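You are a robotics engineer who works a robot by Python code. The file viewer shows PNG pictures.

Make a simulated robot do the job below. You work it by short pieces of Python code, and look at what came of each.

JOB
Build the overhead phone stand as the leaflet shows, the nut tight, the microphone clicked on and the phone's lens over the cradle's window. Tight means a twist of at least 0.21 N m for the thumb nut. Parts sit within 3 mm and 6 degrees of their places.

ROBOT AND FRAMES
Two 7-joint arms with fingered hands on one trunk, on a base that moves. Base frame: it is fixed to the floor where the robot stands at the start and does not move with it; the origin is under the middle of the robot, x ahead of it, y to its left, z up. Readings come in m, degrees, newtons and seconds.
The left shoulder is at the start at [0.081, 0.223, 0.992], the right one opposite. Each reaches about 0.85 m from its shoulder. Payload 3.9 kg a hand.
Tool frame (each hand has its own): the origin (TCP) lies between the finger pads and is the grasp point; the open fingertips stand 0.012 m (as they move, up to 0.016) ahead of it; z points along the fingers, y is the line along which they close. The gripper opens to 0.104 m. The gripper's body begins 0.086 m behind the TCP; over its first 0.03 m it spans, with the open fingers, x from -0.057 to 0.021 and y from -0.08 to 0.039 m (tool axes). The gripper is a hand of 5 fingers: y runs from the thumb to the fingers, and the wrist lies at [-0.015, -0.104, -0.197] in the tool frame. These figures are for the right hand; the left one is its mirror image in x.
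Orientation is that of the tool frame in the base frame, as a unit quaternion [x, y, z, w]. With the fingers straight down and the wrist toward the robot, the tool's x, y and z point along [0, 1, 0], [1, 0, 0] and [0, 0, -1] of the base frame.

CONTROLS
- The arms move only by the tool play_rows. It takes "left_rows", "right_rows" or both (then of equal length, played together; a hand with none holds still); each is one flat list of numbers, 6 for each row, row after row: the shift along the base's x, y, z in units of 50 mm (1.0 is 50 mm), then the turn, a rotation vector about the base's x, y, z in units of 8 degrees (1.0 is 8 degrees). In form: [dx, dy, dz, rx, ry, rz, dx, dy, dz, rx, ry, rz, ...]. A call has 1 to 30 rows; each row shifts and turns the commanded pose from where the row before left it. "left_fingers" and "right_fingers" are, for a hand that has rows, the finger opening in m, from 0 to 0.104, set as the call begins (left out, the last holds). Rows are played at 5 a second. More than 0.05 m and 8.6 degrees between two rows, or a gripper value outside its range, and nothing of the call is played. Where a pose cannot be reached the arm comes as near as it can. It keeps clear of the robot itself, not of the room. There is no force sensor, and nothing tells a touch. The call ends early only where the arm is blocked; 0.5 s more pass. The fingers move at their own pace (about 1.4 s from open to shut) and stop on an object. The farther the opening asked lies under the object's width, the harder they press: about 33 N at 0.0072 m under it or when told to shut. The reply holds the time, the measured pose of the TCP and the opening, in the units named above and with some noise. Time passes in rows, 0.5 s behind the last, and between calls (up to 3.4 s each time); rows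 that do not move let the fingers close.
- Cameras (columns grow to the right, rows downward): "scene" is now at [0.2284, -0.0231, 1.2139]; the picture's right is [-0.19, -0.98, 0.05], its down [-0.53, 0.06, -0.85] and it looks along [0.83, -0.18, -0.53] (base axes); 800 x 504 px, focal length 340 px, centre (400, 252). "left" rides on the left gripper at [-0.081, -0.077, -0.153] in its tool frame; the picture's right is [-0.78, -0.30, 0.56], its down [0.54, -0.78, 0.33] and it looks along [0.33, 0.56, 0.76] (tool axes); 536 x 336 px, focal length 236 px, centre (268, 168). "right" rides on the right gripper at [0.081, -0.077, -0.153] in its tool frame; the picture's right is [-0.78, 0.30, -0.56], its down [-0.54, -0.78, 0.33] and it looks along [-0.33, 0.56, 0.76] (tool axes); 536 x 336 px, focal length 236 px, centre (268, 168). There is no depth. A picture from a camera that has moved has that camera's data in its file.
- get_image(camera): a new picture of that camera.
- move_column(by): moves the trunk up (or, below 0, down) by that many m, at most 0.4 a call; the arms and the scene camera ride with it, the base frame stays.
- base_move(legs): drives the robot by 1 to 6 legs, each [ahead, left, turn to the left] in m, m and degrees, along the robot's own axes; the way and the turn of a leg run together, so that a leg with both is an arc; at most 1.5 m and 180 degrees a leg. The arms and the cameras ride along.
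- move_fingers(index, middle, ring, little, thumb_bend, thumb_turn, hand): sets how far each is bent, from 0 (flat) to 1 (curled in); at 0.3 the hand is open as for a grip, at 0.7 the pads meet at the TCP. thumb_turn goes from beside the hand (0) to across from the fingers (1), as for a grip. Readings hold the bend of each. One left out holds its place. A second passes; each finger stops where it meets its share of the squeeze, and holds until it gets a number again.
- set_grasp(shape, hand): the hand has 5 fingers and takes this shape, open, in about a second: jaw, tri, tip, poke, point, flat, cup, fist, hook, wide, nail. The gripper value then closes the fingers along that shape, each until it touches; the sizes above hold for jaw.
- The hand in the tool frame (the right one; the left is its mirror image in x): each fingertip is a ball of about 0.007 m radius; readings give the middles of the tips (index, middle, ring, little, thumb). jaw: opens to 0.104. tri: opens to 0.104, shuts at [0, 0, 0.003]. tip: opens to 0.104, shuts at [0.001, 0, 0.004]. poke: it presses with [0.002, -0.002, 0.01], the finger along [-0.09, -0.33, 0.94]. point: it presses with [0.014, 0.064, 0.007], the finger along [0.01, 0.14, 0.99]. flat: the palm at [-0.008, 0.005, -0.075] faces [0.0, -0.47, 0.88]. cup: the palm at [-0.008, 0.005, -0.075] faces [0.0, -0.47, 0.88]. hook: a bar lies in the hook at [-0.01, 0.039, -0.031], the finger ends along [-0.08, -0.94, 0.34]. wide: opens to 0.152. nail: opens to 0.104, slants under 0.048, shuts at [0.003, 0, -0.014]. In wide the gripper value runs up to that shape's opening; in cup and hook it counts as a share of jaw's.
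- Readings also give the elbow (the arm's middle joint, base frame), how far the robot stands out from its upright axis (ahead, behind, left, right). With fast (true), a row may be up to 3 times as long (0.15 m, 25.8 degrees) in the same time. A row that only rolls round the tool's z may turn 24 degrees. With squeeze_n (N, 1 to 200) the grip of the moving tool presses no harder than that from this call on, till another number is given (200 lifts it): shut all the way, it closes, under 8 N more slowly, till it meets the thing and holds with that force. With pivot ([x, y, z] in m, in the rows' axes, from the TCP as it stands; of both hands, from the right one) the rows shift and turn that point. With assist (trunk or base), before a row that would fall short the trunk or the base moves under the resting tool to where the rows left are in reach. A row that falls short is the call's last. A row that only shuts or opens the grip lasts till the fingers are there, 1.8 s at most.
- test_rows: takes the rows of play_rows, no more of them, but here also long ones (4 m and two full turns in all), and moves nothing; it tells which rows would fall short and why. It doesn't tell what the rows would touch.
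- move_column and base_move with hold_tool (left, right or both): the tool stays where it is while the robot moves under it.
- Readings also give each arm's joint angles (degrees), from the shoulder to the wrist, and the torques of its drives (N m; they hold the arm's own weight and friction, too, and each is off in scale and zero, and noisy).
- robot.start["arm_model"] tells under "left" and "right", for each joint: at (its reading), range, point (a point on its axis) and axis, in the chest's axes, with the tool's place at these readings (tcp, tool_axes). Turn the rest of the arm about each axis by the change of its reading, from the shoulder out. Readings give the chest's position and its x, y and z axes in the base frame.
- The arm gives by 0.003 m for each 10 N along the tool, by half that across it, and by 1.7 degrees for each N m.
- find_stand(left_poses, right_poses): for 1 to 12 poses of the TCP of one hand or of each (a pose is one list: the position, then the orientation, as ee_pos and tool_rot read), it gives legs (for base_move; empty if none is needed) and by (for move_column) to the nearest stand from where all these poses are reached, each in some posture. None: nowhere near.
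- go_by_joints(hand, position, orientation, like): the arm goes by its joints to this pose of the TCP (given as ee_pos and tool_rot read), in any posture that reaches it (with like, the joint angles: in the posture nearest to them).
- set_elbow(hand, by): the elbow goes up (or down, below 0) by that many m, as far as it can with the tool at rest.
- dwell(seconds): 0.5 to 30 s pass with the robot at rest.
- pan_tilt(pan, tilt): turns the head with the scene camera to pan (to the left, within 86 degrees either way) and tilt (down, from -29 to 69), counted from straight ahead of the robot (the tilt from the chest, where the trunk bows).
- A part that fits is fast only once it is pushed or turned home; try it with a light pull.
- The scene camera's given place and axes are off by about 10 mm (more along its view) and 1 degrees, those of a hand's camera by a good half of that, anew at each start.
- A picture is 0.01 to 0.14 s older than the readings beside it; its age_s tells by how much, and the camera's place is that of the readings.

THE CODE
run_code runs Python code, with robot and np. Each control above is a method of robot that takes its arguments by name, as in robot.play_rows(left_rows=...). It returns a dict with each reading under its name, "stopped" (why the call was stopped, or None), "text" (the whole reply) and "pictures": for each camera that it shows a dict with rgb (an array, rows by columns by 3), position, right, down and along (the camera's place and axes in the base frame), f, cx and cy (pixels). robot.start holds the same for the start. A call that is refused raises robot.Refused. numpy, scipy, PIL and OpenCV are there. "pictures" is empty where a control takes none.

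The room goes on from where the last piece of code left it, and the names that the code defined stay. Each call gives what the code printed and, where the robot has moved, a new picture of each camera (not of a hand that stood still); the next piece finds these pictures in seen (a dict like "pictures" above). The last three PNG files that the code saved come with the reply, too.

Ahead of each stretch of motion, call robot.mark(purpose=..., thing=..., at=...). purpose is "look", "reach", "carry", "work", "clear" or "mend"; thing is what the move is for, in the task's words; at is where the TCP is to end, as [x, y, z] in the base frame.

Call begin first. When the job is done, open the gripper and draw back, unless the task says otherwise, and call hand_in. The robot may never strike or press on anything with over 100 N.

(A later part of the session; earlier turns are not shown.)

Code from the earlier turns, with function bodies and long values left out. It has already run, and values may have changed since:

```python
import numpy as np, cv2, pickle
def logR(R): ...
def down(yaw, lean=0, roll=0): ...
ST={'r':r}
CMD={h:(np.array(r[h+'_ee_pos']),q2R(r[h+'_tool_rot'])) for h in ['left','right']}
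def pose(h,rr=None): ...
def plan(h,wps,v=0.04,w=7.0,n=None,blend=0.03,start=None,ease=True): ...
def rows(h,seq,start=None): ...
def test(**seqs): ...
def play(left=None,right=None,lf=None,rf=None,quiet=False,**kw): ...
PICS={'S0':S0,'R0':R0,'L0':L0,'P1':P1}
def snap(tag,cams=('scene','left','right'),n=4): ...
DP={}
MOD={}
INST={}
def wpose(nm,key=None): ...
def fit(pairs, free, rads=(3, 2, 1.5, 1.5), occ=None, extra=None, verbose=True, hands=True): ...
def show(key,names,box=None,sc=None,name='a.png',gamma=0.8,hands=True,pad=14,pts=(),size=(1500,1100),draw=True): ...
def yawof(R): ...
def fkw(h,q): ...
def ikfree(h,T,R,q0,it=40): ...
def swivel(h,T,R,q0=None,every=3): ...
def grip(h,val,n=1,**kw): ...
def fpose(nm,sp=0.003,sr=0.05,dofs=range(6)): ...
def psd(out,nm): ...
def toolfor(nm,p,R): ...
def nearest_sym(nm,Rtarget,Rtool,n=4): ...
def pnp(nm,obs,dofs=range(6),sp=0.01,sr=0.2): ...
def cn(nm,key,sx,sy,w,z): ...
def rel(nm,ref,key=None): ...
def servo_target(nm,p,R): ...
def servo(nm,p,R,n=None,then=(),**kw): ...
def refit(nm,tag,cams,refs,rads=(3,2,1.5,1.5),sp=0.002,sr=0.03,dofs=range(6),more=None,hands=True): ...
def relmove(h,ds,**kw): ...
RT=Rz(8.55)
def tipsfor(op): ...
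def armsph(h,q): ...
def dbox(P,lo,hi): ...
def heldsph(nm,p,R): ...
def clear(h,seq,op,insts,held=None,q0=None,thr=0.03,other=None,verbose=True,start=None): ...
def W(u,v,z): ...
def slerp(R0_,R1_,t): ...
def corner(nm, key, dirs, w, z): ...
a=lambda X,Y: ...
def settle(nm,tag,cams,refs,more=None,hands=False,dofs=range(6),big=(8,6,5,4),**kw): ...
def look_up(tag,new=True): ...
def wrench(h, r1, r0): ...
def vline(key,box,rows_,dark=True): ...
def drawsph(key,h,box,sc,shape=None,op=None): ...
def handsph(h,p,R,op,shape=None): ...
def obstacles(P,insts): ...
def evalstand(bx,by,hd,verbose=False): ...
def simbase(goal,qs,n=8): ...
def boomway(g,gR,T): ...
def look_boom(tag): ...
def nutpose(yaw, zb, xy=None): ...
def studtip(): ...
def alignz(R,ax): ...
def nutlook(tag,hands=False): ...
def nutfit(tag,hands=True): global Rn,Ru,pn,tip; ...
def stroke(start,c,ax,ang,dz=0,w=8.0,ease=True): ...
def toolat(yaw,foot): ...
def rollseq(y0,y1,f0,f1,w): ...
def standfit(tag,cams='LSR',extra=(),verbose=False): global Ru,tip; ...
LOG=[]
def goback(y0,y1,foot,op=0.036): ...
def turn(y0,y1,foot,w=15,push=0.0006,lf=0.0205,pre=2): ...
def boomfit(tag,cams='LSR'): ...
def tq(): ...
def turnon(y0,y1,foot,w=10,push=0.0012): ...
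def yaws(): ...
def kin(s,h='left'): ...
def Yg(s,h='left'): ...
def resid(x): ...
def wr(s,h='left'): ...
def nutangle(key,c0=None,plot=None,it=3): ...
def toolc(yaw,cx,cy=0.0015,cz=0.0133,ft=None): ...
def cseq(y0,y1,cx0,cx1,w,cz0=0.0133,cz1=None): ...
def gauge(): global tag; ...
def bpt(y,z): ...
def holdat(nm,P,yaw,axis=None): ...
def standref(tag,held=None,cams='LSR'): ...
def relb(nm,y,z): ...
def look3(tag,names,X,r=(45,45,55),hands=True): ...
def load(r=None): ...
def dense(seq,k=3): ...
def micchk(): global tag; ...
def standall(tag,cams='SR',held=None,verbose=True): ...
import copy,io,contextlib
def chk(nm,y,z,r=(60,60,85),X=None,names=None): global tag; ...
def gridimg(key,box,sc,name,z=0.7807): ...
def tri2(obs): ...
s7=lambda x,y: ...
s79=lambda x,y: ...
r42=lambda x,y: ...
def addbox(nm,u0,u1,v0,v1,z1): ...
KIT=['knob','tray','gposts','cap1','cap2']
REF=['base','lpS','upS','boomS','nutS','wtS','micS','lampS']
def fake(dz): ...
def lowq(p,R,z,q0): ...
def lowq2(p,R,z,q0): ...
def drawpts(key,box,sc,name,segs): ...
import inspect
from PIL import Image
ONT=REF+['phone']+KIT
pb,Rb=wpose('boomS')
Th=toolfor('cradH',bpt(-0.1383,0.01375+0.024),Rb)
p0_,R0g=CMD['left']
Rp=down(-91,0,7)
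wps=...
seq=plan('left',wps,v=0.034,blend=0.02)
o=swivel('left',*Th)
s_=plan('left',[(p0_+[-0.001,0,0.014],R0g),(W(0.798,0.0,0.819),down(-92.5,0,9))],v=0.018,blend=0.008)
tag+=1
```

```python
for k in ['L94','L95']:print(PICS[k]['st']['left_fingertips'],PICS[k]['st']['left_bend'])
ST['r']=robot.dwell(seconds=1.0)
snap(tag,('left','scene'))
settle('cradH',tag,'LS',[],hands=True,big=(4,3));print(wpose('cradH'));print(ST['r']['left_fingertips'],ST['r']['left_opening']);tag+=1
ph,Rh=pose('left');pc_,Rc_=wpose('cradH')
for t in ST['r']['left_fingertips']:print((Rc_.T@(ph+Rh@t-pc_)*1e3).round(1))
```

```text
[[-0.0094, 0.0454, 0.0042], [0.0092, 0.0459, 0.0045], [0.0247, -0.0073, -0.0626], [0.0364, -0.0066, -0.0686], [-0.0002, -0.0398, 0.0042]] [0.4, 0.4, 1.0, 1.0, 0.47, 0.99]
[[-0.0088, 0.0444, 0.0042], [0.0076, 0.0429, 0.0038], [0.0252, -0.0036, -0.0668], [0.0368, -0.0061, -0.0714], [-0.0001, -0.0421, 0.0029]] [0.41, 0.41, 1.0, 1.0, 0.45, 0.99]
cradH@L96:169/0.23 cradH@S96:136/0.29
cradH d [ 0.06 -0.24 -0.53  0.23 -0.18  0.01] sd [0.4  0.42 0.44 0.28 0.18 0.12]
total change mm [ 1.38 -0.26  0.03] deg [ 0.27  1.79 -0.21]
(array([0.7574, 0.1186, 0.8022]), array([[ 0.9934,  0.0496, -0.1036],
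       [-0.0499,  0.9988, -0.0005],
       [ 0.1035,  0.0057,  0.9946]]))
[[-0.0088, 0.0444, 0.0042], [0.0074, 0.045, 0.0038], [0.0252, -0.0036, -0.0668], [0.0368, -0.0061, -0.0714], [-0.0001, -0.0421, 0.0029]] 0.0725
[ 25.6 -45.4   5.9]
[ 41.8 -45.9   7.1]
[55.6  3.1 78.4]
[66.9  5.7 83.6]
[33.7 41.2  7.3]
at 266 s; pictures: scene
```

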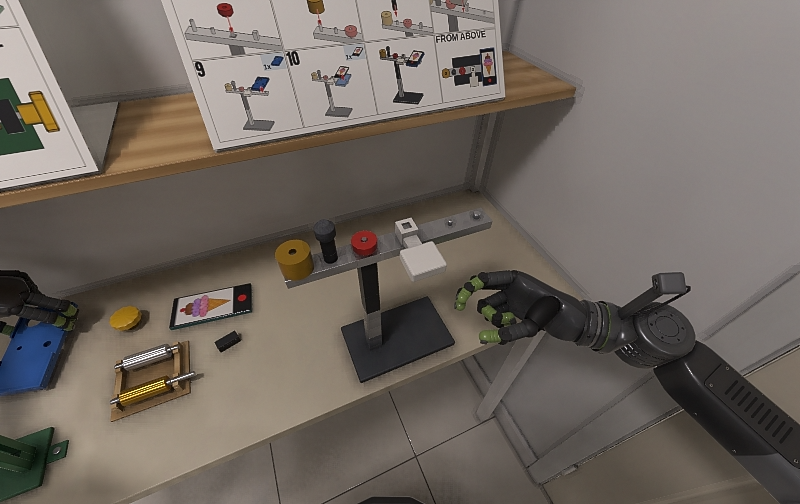

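```python
print(ST['r']['text'])
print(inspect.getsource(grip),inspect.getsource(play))
print(type(LOG),len(LOG)); print(LOG[-3:] if isinstance(LOG,list) else list(LOG)[-5:])
ims=[]
for k in ['L93','L94','L95','L96']:
    im=Image.fromarray(PICS[k]['rgb'][115:295,195:335]).resize((700,900),Image.BICUBIC).point(lambda v:int(255*(v/255)**0.6));ims.append(im)
M_=Image.new('RGB',(1400,1800))
for i,im in enumerate(ims):M_.paste(im,(700*(i%2),900*(i//2)))
M_.save('a.png')
ims=[]
for k in ['S93','S94','S95','S96']:
    im=Image.fromarray(PICS[k]['rgb'][280:360,0:100]).resize((700,560),Image.BICUBIC).point(lambda v:int(255*(v/255)**0.6));ims.append(im)
M_=Image.new('RGB',(1400,1120))
for i,im in enumerate(ims):M_.paste(im,(700*(i%2),560*(i//2)))
M_.save('b.png')
```

```text
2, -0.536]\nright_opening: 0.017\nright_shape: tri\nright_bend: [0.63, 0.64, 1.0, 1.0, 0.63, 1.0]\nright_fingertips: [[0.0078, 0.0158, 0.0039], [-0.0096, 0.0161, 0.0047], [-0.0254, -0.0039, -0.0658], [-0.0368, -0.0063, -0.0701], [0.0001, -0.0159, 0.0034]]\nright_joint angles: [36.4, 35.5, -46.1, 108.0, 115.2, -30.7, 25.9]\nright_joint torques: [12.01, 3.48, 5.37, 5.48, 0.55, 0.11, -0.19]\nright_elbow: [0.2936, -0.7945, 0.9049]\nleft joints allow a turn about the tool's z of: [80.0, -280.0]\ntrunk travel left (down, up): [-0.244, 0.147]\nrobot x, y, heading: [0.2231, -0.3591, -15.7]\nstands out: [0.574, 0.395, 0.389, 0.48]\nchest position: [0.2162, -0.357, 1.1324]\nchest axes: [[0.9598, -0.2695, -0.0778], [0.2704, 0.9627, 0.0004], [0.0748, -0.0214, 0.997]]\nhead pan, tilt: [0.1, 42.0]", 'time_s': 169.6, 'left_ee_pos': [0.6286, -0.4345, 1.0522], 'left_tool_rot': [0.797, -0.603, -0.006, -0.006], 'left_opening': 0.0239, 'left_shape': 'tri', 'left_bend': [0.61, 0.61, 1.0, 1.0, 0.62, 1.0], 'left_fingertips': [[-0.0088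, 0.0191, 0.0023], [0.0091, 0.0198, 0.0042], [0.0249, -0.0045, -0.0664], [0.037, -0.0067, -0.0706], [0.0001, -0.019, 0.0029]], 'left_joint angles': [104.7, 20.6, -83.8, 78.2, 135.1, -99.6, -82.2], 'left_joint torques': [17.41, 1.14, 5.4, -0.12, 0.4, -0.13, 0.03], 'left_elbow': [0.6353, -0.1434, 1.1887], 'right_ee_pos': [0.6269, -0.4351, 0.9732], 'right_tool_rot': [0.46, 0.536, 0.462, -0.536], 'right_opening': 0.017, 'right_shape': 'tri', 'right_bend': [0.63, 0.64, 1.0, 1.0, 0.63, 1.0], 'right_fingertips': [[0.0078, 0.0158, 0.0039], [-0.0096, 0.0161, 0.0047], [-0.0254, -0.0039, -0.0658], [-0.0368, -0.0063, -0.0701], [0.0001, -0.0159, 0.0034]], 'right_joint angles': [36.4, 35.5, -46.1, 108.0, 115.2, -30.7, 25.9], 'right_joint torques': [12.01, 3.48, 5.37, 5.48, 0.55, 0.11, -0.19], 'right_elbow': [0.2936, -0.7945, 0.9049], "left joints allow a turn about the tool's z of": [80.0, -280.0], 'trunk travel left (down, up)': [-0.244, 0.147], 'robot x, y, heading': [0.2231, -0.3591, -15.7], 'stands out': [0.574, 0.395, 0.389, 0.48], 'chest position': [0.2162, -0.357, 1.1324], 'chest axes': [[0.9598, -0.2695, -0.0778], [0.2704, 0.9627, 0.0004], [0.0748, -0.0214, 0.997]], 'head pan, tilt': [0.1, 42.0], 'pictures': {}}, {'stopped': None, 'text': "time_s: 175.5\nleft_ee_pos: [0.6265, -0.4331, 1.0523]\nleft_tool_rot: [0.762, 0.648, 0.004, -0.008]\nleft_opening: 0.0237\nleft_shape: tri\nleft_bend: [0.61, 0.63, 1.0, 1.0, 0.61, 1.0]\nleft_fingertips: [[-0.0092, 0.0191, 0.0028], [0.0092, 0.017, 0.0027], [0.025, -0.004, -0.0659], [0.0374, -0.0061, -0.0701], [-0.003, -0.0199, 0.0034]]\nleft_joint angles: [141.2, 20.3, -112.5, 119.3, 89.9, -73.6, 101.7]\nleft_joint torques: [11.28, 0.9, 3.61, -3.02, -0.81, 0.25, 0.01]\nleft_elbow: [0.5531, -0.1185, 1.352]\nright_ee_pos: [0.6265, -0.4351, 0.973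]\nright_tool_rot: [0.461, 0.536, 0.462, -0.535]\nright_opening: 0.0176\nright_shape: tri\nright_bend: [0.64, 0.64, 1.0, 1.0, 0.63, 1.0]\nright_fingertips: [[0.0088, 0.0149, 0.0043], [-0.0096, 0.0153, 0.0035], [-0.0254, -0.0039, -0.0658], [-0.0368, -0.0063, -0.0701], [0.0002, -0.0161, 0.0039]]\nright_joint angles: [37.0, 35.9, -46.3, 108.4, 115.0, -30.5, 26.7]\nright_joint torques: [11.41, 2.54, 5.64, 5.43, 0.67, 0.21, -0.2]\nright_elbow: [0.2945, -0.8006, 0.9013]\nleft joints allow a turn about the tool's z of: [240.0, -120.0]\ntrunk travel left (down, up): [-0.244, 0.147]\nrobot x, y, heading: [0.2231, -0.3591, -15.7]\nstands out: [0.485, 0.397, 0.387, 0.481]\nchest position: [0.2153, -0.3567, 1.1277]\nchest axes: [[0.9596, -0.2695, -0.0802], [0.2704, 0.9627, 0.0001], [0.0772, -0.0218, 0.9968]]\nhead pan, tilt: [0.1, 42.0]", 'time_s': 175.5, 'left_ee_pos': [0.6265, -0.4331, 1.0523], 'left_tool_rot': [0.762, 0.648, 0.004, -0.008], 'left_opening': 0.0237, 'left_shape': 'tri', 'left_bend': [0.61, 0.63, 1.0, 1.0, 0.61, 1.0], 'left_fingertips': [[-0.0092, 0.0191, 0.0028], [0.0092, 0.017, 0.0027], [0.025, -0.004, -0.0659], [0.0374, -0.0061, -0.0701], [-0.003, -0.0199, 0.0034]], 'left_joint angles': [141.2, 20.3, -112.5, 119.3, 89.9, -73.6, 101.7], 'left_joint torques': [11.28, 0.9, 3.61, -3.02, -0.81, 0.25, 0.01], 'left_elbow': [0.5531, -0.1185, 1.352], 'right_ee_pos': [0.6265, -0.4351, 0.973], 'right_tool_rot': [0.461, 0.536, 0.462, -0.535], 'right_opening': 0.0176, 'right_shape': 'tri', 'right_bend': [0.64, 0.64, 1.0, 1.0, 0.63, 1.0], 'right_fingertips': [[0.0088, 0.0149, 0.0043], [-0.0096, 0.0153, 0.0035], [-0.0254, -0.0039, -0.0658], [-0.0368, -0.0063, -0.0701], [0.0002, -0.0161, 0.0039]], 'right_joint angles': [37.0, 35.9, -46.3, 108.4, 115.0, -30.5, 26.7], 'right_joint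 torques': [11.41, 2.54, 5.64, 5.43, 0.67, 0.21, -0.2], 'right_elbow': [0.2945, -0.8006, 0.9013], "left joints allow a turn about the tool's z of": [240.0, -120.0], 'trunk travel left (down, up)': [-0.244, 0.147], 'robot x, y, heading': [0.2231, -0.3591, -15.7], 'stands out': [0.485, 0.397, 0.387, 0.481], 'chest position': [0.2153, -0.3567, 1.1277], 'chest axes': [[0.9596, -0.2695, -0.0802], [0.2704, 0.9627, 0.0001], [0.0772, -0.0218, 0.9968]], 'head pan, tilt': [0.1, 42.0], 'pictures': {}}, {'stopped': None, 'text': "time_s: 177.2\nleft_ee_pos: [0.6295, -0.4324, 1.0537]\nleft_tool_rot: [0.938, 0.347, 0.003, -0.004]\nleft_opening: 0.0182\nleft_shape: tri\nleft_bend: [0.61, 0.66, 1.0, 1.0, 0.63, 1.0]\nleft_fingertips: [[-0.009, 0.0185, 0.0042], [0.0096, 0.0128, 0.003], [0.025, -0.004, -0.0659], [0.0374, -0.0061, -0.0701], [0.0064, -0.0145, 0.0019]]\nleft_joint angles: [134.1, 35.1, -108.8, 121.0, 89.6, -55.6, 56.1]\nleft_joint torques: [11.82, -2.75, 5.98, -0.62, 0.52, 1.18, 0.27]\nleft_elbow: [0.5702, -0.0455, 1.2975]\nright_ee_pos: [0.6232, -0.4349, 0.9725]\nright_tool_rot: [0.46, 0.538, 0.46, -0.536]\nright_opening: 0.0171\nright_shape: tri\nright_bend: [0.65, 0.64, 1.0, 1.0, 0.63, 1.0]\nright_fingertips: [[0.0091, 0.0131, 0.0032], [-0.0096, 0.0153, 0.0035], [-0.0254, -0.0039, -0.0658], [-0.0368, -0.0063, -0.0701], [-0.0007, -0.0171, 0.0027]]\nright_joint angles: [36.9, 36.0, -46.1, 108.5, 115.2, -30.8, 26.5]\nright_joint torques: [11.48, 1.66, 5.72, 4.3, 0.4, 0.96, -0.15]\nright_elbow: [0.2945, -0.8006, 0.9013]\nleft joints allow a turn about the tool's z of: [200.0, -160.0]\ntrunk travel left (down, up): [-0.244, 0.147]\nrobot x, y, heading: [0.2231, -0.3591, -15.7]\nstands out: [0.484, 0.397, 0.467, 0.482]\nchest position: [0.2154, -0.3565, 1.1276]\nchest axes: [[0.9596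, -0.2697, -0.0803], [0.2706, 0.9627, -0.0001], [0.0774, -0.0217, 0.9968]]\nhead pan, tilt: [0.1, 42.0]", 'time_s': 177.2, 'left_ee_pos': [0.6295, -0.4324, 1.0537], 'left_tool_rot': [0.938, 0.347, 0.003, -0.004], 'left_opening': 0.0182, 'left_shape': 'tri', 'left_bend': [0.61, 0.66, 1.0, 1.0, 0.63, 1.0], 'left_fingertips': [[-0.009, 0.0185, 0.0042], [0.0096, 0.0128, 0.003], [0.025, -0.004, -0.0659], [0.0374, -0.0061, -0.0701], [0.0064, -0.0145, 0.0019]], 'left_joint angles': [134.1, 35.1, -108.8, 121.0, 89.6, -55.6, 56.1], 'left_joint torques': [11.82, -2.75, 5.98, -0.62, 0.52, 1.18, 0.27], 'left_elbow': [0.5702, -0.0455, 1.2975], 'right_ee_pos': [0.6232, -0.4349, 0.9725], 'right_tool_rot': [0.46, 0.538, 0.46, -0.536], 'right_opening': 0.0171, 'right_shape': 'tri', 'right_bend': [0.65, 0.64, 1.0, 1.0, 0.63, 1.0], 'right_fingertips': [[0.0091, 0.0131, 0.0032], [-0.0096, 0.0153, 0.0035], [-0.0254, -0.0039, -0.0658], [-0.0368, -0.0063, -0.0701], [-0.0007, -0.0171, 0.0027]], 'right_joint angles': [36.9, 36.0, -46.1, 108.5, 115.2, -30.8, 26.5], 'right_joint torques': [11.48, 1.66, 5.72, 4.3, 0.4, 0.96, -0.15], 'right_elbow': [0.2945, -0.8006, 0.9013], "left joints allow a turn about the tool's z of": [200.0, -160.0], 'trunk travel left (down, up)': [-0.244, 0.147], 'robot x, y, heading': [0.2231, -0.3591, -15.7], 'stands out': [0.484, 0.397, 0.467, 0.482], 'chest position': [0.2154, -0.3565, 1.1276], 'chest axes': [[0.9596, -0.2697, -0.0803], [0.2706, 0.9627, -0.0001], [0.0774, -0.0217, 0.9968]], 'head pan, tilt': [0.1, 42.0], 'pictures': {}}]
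at 266 s; pictures: a.png, b.png
```

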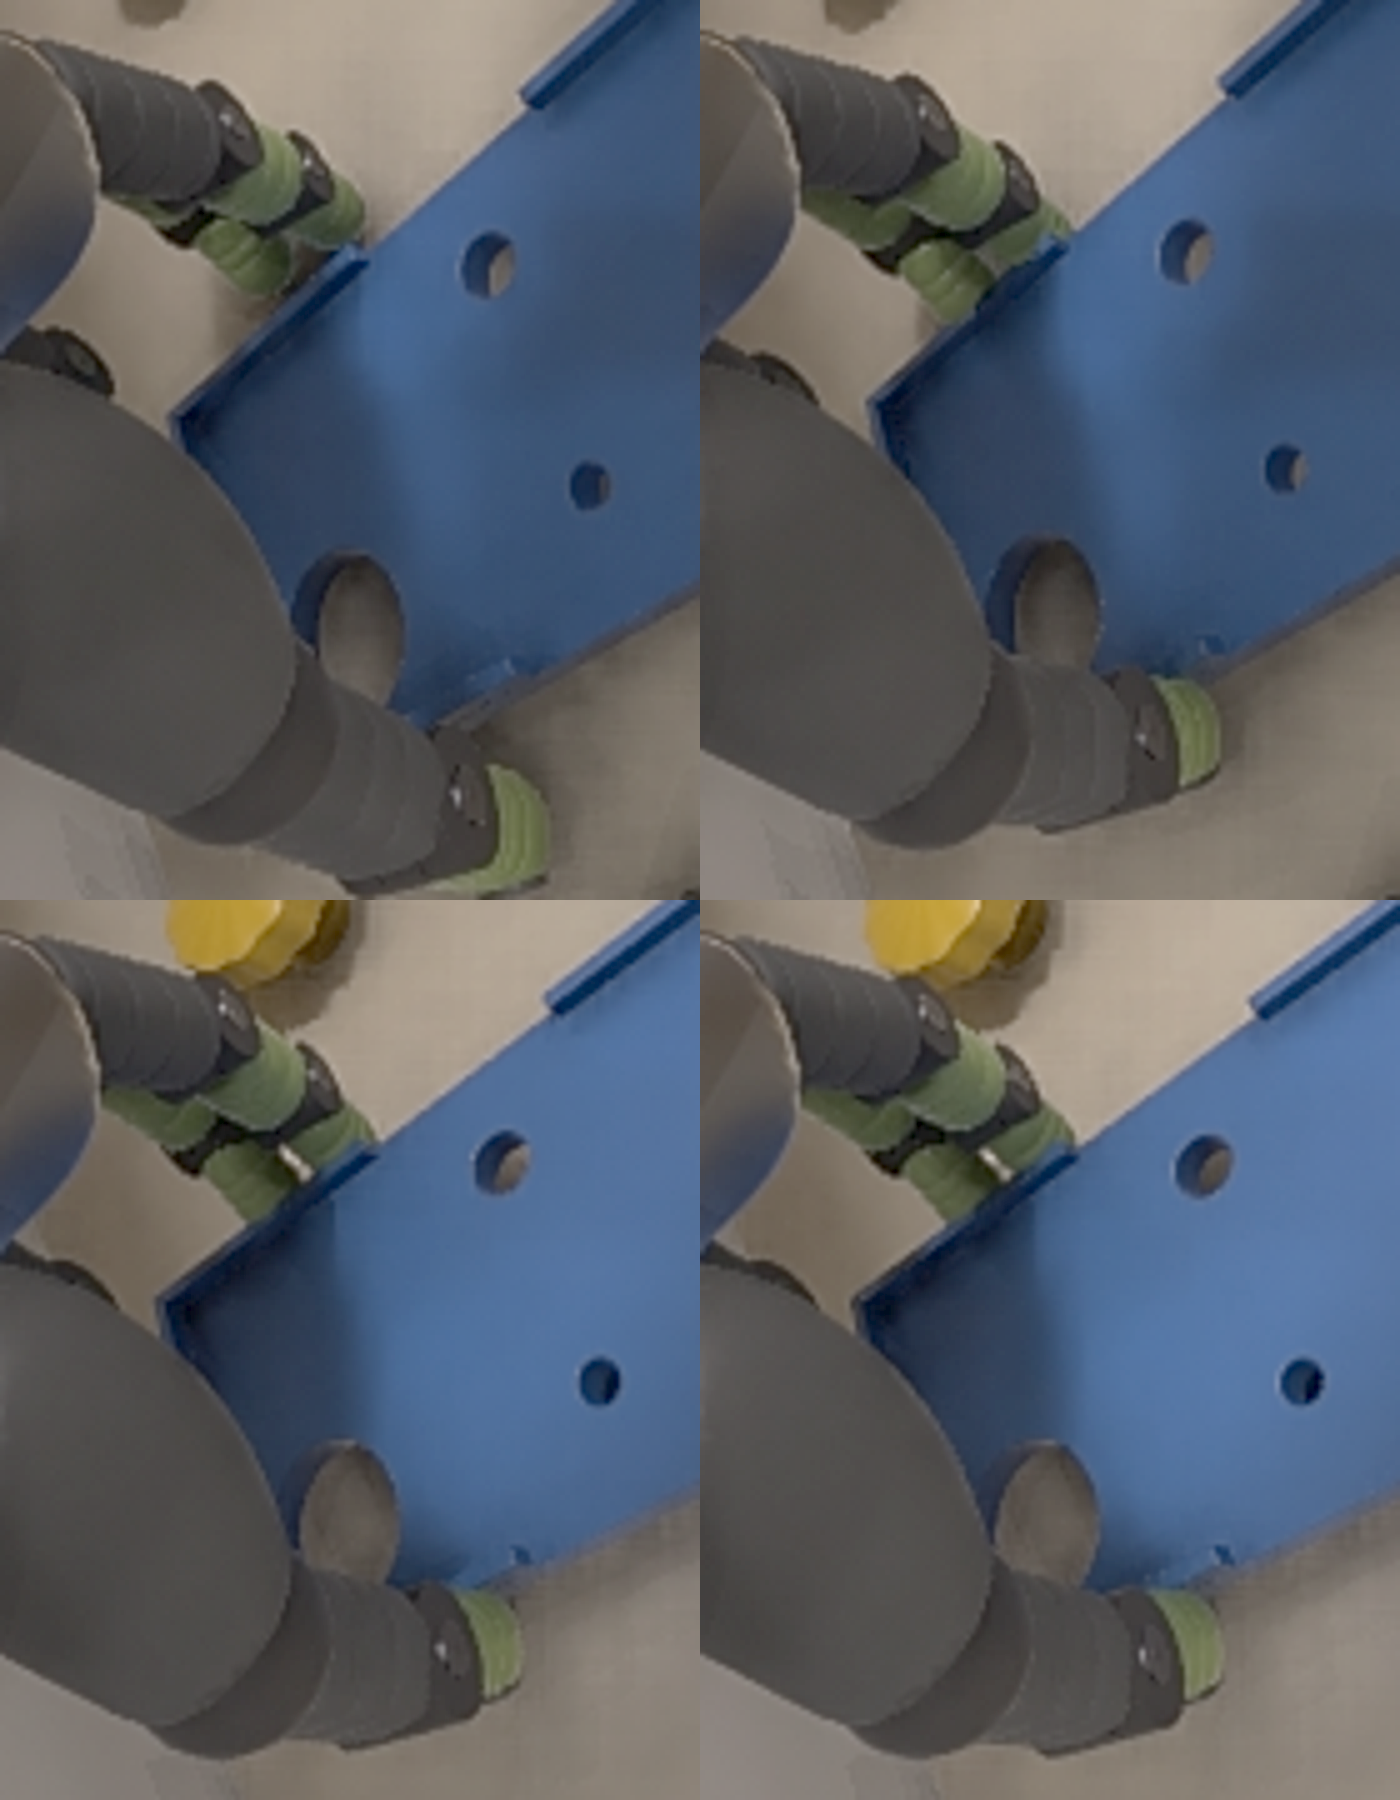

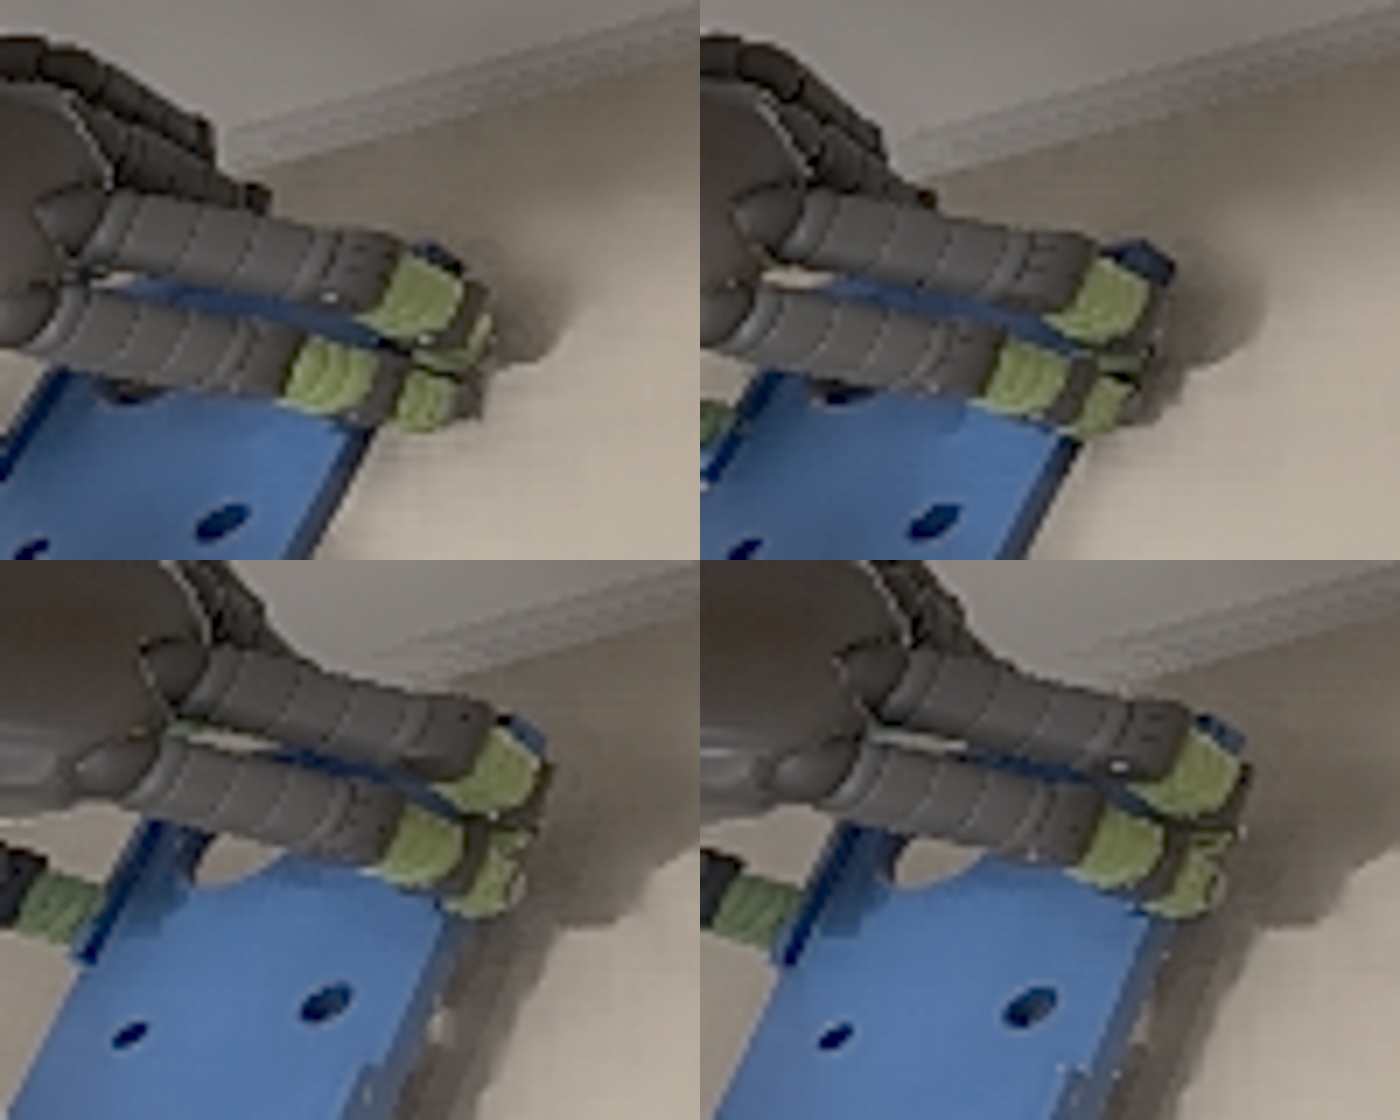

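```python
import linecache
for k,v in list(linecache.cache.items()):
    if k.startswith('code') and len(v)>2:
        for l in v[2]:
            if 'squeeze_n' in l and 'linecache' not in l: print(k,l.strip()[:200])
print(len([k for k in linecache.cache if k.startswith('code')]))
def crad_in(cams='LS',big=(4,3)):
    global tag
    snap(tag,('left','scene'))
    with contextlib.redirect_stdout(io.StringIO()): settle('cradH',tag,cams,[],hands=True,big=big)
    o=INST['cradH'];ph,Rh=pose('left');pc_,Rc_=wpose('cradH');tag+=1
    print('t',ST['r']['time_s'],'pitch in tool',np.degrees(np.arcsin(o['R'][2,0])).round(2),'p in tool',(o['p']*1e3).round(1),'world',pc_,np.degrees(Rc_[2,:2]).round(2),'open',ST['r']['left_opening'])
    print([(Rc_.T@(ph+Rh@t-pc_)*1e3).round(1).tolist() for t in np.array(ST['r']['left_fingertips'])[[0,1,4,2]]])
print(np.degrees(np.arcsin(INST['cradH']['R'][2,0])))
ST['r']=robot.dwell(seconds=1.0);crad_in()
```

```text
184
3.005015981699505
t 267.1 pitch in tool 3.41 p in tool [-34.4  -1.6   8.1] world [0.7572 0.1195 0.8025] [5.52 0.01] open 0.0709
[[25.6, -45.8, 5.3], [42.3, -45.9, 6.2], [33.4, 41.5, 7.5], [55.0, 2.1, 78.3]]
at 267 s; pictures: scene
```

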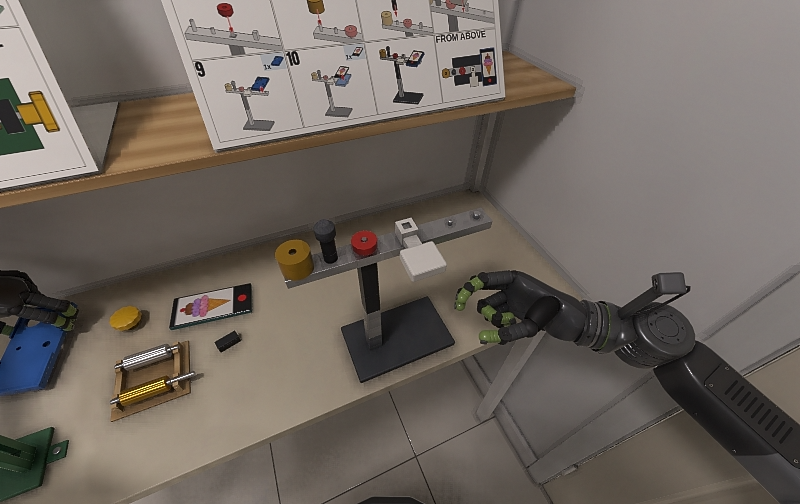

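```python
Th=toolfor('cradH',bpt(-0.1383,0.01375+0.026),Rb)
print(np.degrees(logR(Th[1]@down(-83.3,0,3).T)))
Rp=down(-91,0,2)
wps=[(W(0.803,-0.045,0.829),down(-91,0,3.5)),(W(0.815,-0.10,0.831),Rp),(W(0.815,-0.24,0.831),Rp),(W(0.765,-0.305,0.831),Rp),(W(0.615,-0.31,0.836),down(-88,0,3)),(W(0.59,-0.305,0.90),down(-86,0,3)),(W(0.582,-0.305,1.06),Th[1]),(W(0.582,-0.37,1.14),Th[1]),(W(0.582,-0.50,1.14),Th[1]),(Th[0]+[0,0,0.04],Th[1]),Th]
seq=plan('left',wps,v=0.036,blend=0.025)
q=clear('left',dense(seq,2),0.07,ONT,held='cradH')
for p,R in seq:print((p@RT).round(3),end=' ')
print(len(seq))
print(robot.test_rows(left_rows=rows('left',seq[:30]))['text'])
```

```text
[-0.9248 -1.4803  0.335 ]
left 64 rows; joint margin (np.float64(15.0), np.int64(4), 31) end q [ 91.   9. -57.  86.  76. -85.   3.] elb [ 0.64 -0.2   1.11] 
   {'back/wrist': '3@9', 'tray/held': '7@15', 'shelf/wrist': '9@21', 'knob/tip': '12@2', 'back/fore': '13@7', 'knob/held': '14@2', 'shelf/upper': '16@51', 'shelf/fore': '18@21', 'leaf/upper': '20@51', 'boomS/held': '20@63', 'bracket/wrist': '22@0', 'knob/ttip': '22@7', 'tray/ttip': '24@21', 'boomS/tip': '26@63', 'cap1/ttip': '26@22', 'lampS/held': '26@63', 'knob/fing': '27@1', 'cap1/held': '27@17', 'phone/ttip': '29@15', 'phone/tip': '29@14', 'boomS/ttip': '29@63'}
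[ 0.8   -0.017  0.823] [ 0.804 -0.047  0.828] [ 0.811 -0.081  0.83 ] [ 0.815 -0.116  0.831] [ 0.815 -0.152  0.831] [ 0.815 -0.187  0.831] [ 0.815 -0.223  0.831] [ 0.803 -0.256  0.831] [ 0.781 -0.284  0.831] [ 0.753 -0.304  0.831] [ 0.718 -0.307  0.833] [ 0.682 -0.308  0.834] [ 0.647 -0.309  0.835] [ 0.614 -0.309  0.845] [ 0.599 -0.307  0.877] [ 0.59  -0.305  0.911] [ 0.588 -0.305  0.946] [ 0.586 -0.305  0.982] [ 0.584 -0.305  1.017] [ 0.582 -0.307  1.053] [ 0.582 -0.324  1.083] [ 0.582 -0.346  1.111] [ 0.582 -0.372  1.135] [ 0.582 -0.406  1.14 ] [ 0.582 -0.442  1.14 ] [ 0.582 -0.477  1.14 ] [ 0.582 -0.513  1.138] [ 0.583 -0.548  1.133] [ 0.583 -0.583  1.128] [ 0.584 -0.618  1.123] [ 0.584 -0.651  1.113] [ 0.584 -0.658  1.09 ] [ 0.584 -0.658  1.077] 33
every row is in reach
left fingertips at the last pose, as now bent (base frame): [[0.667, -0.57, 1.118], [0.684, -0.568, 1.119], [0.689, -0.518, 1.189], [0.7, -0.514, 1.195], [0.665, -0.483, 1.118]]
at 267 s; pictures: scene
```

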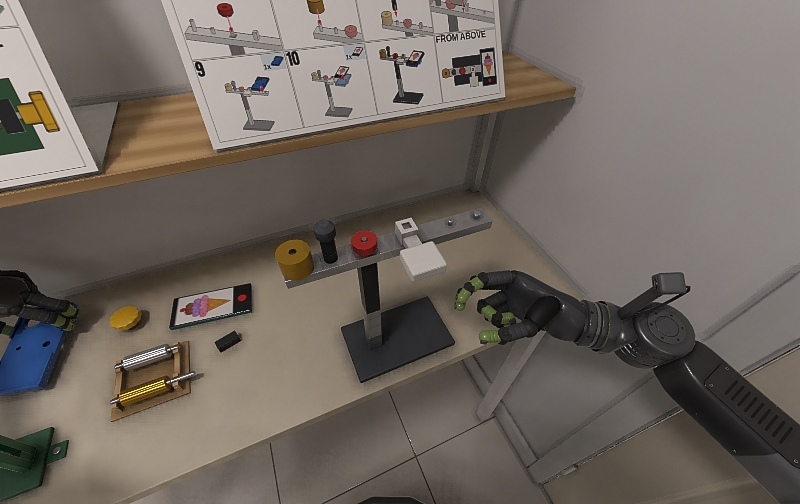

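```python
Rp=down(-79,0,2.5)
wps=[(W(0.803,-0.045,0.829),down(-86,0,3.5)),(W(0.821,-0.095,0.831),Rp),(W(0.821,-0.245,0.831),down(-78,0,2.5)),(W(0.765,-0.305,0.831),down(-76,0,2.5)),(W(0.62,-0.305,0.834),down(-78,0,3)),(W(0.595,-0.30,0.90),down(-80,0,3)),(W(0.584,-0.305,1.06),Th[1]),(W(0.58,-0.37,1.14),Th[1]),(W(0.58,-0.50,1.135),Th[1]),(Th[0]+[0,0,0.035],Th[1]),Th]
seq=plan('left',wps,v=0.036,blend=0.025)
q=clear('left',dense(seq,2),0.07,ONT,held='cradH')
for p,R in seq:print((p@RT).round(3),end=' ')
print(len(seq))
print(robot.test_rows(left_rows=rows('left',seq[:30]))['text'])
```

```text
left 64 rows; joint margin (np.float64(15.0), np.int64(4), 33) end q [ 91.  10. -57.  86.  76. -85.   3.] elb [ 0.64 -0.2   1.11] 
   {'tray/held': '6@14', 'shelf/wrist': '10@20', 'knob/tip': '12@2', 'knob/held': '14@2', 'shelf/upper': '16@52', 'leaf/upper': '20@52', 'shelf/fore': '20@20', 'boomS/held': '20@63', 'knob/ttip': '20@9', 'back/wrist': '20@5', 'tray/ttip': '20@21', 'bracket/wrist': '21@0', 'back/fing': '25@11', 'cap1/ttip': '25@21', 'micS/held': '26@52', 'back/palm': '26@11', 'cap1/held': '26@18', 'boomS/tip': '26@63', 'lampS/held': '26@63', 'knob/fing': '26@1', 'phone/ttip': '29@15', 'phone/tip': '29@15', 'boomS/ttip': '29@63', 'micS/ttip': '30@52'}
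[ 0.8   -0.017  0.823] [ 0.805 -0.046  0.828] [ 0.815 -0.08   0.83 ] [ 0.821 -0.115  0.831] [ 0.821 -0.15   0.831] [ 0.821 -0.186  0.831] [ 0.821 -0.221  0.831] [ 0.811 -0.254  0.831] [ 0.788 -0.281  0.831] [ 0.76  -0.302  0.831] [ 0.725 -0.305  0.832] [ 0.689 -0.305  0.833] [ 0.654 -0.305  0.833] [ 0.621 -0.304  0.842] [ 0.605 -0.302  0.873] [ 0.595 -0.301  0.907] [ 0.592 -0.301  0.943] [ 0.59  -0.302  0.978] [ 0.587 -0.304  1.013] [ 0.585 -0.306  1.048] [ 0.583 -0.321  1.08 ] [ 0.582 -0.343  1.107] [ 0.58  -0.368  1.133] [ 0.58  -0.402  1.139] [ 0.58  -0.437  1.137] [ 0.58  -0.473  1.136] [ 0.58  -0.508  1.134] [ 0.581 -0.543  1.129] [ 0.582 -0.578  1.124] [ 0.583 -0.613  1.119] [ 0.584 -0.647  1.111] [ 0.584 -0.658  1.09 ] [ 0.584 -0.658  1.077] 33
every row is in reach
left fingertips at the last pose, as now bent (base frame): [[0.665, -0.566, 1.113], [0.682, -0.564, 1.114], [0.687, -0.513, 1.185], [0.699, -0.51, 1.191], [0.663, -0.478, 1.113]]
at 267 s; pictures: scene
```

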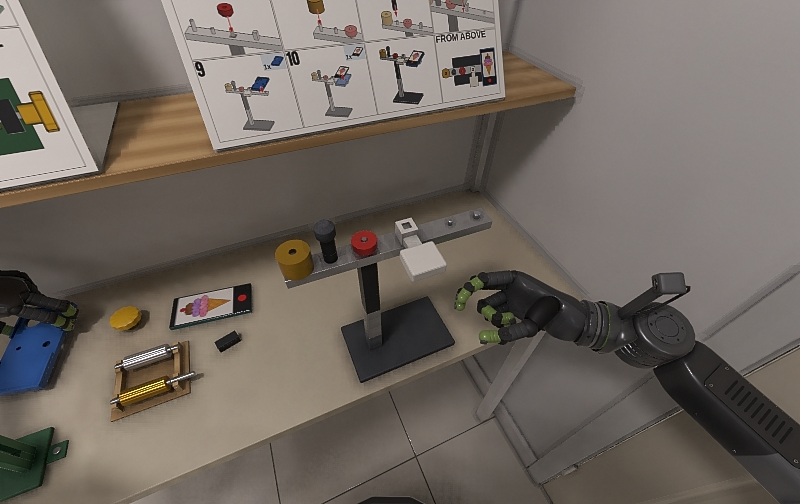

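```python
wps1=[(W(0.803,-0.045,0.829),down(-86,0,3.5)),(W(0.821,-0.095,0.831),Rp),(W(0.821,-0.265,0.831),down(-77,0,2.5)),(W(0.77,-0.312,0.831),down(-75,0,2.5)),(W(0.62,-0.305,0.834),down(-78,0,3)),(W(0.592,-0.30,0.90),down(-80,0,3)),(W(0.568,-0.305,1.06),Th[1]),(W(0.562,-0.345,1.125),Th[1])]
s1=plan('left',wps1,v=0.036,blend=0.025)
q=clear('left',dense(s1,2),0.07,ONT,held='cradH');print(len(s1))
wps2=[(W(0.56,-0.39,1.137),Th[1]),(W(0.565,-0.50,1.135),Th[1]),(Th[0]+[0,0,0.035],Th[1]),Th]
s2=plan('left',wps2,v=0.036,blend=0.025,start=s1[-1])
q2=clear('left',dense(s2,2),0.07,ONT,held='cradH',q0=q);print(len(s2))
def worst(p,R,q0):
    q,e,nv=ikfree('left',p,R,q0,100);best=(1,None)
    for sg in(1,-1):
        qq=q.copy();n=nv*sg
        for i in range(14):
            S=armsph('left',qq);P=np.array([x[1] for x in S]);rr=np.array([x[2] for x in S]);ob=obstacles(P,[])
            d=min((ob['shelf']-rr).min(),(ob['leaf']-rr).min())
            if d<best[0]:best=(d,fkw('left',qq)[2][3].round(3))
            qq,e,n2=ikfree('left',p,R,qq+n*6);n=n2*np.sign(n2@n)
    return best,q
qq=q
for p,R in s1[-7:]+s2:
    b_,qq=worst(p,R,qq);print((p@RT).round(3),round(b_[0]*1e3),b_[1])
print(robot.test_rows(left_rows=rows('left',s1))['text'])
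```

```text
left 46 rows; joint margin (np.float64(13.0), np.int64(4), 32) end q [ 82.  55. -29. 122. 108. -98.   1.] elb [0.57 0.05 1.1 ] 
   {'tray/held': '7@14', 'shelf/wrist': '10@21', 'knob/tip': '12@2', 'knob/held': '14@2', 'shelf/fore': '20@21', 'knob/ttip': '20@9', 'back/wrist': '21@5', 'bracket/wrist': '21@0', 'tray/ttip': '22@25', 'back/fing': '25@11', 'cap1/ttip': '25@22', 'back/palm': '26@11', 'cap1/held': '26@18', 'knob/fing': '26@1', 'phone/ttip': '29@16', 'phone/tip': '29@16'}
24
left 22 rows; joint margin (np.float64(16.0), np.int64(6), 0) end q [ 91.  10. -57.  86.  76. -84.   3.] elb [ 0.64 -0.2   1.12] 
   {'shelf/upper': '16@9', 'leaf/upper': '20@9', 'boomS/held': '20@21', 'micS/ttip': '25@9', 'micS/held': '26@9', 'boomS/tip': '26@21', 'lampS/held': '26@21', 'shelf/fore': '28@9', 'boomS/ttip': '29@21', 'micS/tip': '30@4'}
12
[ 0.583 -0.302  0.959] 63 [0.451 0.151 1.125]
[ 0.578 -0.303  0.994] 75 [ 0.529 -0.029  0.908]
[ 0.573 -0.304  1.029] 78 [ 0.56  -0.057  0.929]
[ 0.568 -0.309  1.063] 74 [ 0.59  -0.091  0.957]
[ 0.565 -0.326  1.094] 65 [ 0.604 -0.071  0.992]
[ 0.563 -0.339  1.115] 56 [ 0.615 -0.077  1.016]
[ 0.562 -0.345  1.125] 48 [ 0.599 -0.001  1.057]
[ 0.561 -0.361  1.129] 41 [ 0.603 -0.002  1.07 ]
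[ 0.561 -0.388  1.135] 30 [ 0.616 -0.028  1.077]
[ 0.561 -0.421  1.136] 23 [ 0.623 -0.043  1.091]
[ 0.563 -0.455  1.136] 19 [ 0.631 -0.07   1.095]
[ 0.565 -0.488  1.135] 16 [ 0.635 -0.085  1.11 ]
[ 0.568 -0.52   1.132] 16 [ 0.638 -0.099  1.124]
[ 0.571 -0.553  1.127] 17 [ 0.641 -0.125  1.126]
[ 0.575 -0.585  1.123] 20 [ 0.642 -0.15   1.128]
[ 0.579 -0.618  1.118] 25 [ 0.64  -0.176  1.132]
[ 0.583 -0.649  1.11 ] 32 [ 0.638 -0.192  1.144]
[ 0.584 -0.658  1.089] 30 [ 0.638 -0.195  1.133]
[ 0.584 -0.658  1.077] 28 [ 0.639 -0.186  1.138]
every row is in reach
left fingertips at the last pose, as now bent (base frame): [[0.605, -0.303, 1.119], [0.621, -0.301, 1.121], [0.627, -0.251, 1.191], [0.638, -0.247, 1.197], [0.603, -0.216, 1.12]]
at 267 s; pictures: scene
```

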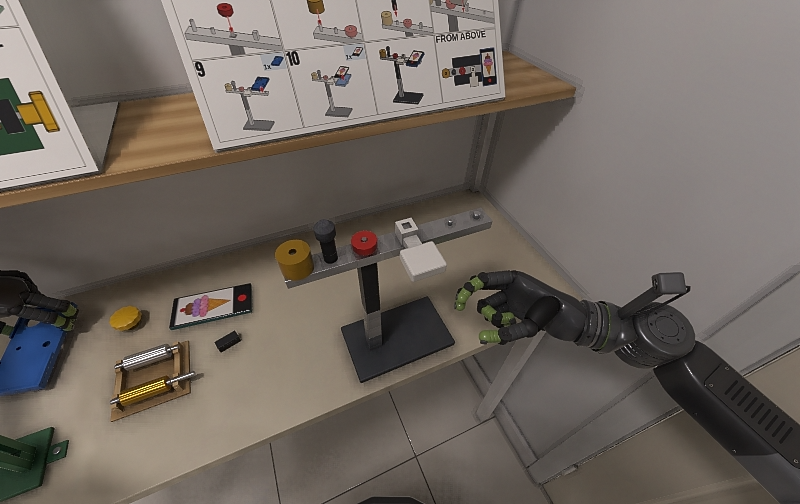

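```python
r=play(left=s1);load();crad_in(big=(8,6,4,3))
show('L%d'%(tag-1),['cradH'],box=(200,40,500,330),name='a.png')
```

```text
t 273.3 stopped None chest [0.2156, -0.3563, 1.1282]
left [ 0.6081 -0.2574  1.1227] err mm [ 1.1  0.2 -2.3] deg [ 0.25 -0.26  0.41] open 0.0726 bend [0.41, 0.41, 1.0, 1.0, 0.44, 0.99] 
   q [80.3, 55.5, -27.2, 121.9, 107.6, -98.9, 0.6] elb [0.5698, 0.0492, 1.096] tq [10.75, 3.19, 3.96, -0.21, -0.04, 0.93, 0.06]
F [ 0.  -0.3  1.2] M [0.27 0.05 0.04]
t 273.3 pitch in tool -4.91 p in tool [-32.4  -0.8  13.8] world [ 0.5771 -0.2609  1.1063] [ 9.52 -0.54] open 0.0726
[[25.9, -45.5, 8.4], [41.5, -45.3, 6.8], [32.4, 42.5, 8.0], [64.3, 3.8, 75.3]]
at 273 s; pictures: scene, left, a.png
```

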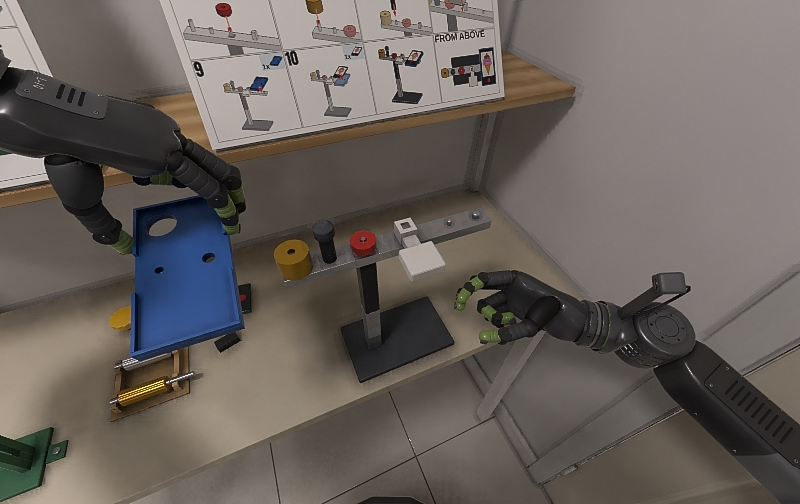

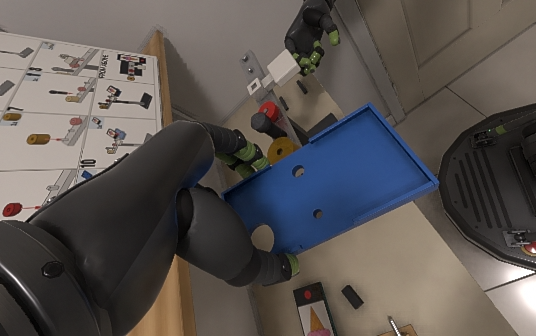

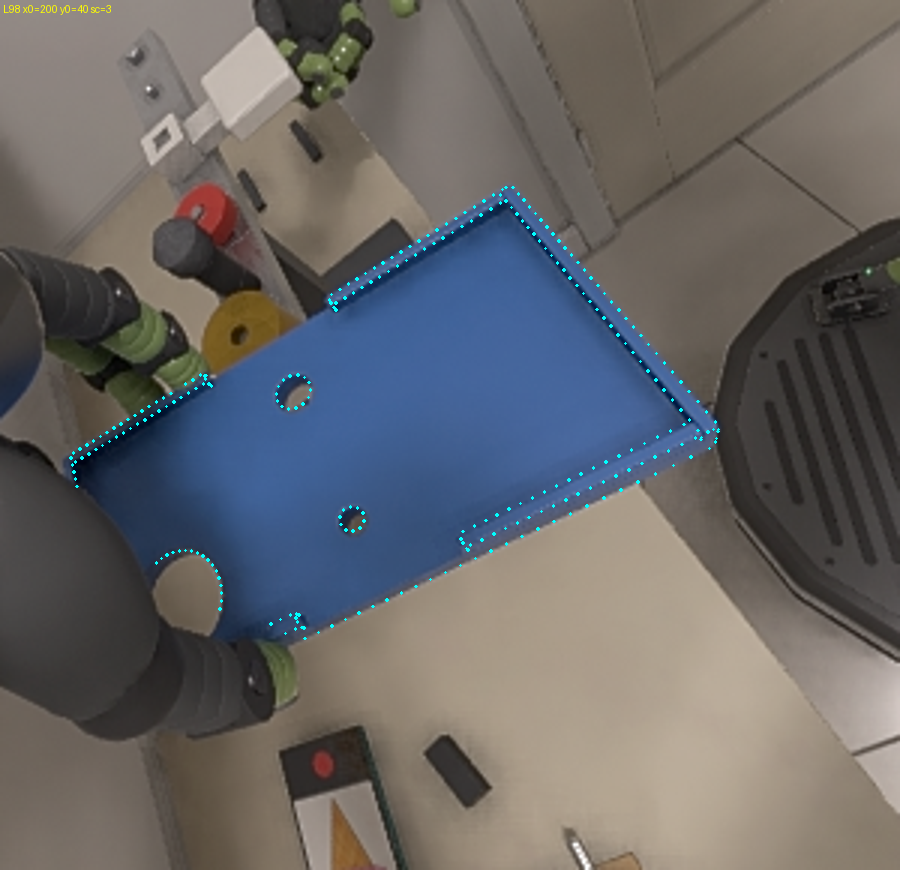

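```python
sv=dict(INST['cradH']);sv={k:(v.copy() if hasattr(v,'copy') else v) for k,v in sv.items()}
res_={}
for k in ['L98','L97','L96','L95','L94']:
    DPk=DP.pop(k,None)
    for rads in [(10,8,6),(8,6,5),(5,4,3),(3,2,1.5),(1.5,1.5)]:
        fit([('cradH',k)],fpose('cradH',0.002,0.06),rads=rads,verbose=False,occ=['cradH'])
    o=INST['cradH'];print(k,PICS[k]['st']['time_s'],np.degrees(np.arcsin(o['R'][2,0])).round(2),np.degrees(np.arcsin(o['R'][2,1])).round(2),np.degrees(np.arcsin(o['R'][1,0])).round(2),((o['p']+o['R']@[0.033,0,0.008])*1e3).round(1))
    if DPk is not None:DP[k]=DPk
INST['cradH']=sv
a_=PICS['S97']['rgb'][280:430,90:280].astype(float);b_=PICS['S98']['rgb'][280:430,90:280].astype(float)
Image.fromarray(np.hstack([a_,b_,(a_+b_)/2]).astype(np.uint8)).resize((190*3*3,450),Image.BICUBIC).save('a.png')
```

```text
L98 273.3 -5.13 0.33 0.46 [-0.4 -1.1  2.9]
L97 267.1 3.67 0.47 0.5 [-1.  -1.5  2.2]
L96 266.1 3.24 0.06 0.45 [-1.  -1.   2.4]
L95 265.1 4.93 0.45 0.69 [-2.6 -0.4  3.7]
L94 262.8 10.65 4.29 0.54 [-1.1  0.5  5. ]
at 273 s; pictures: a.png
```

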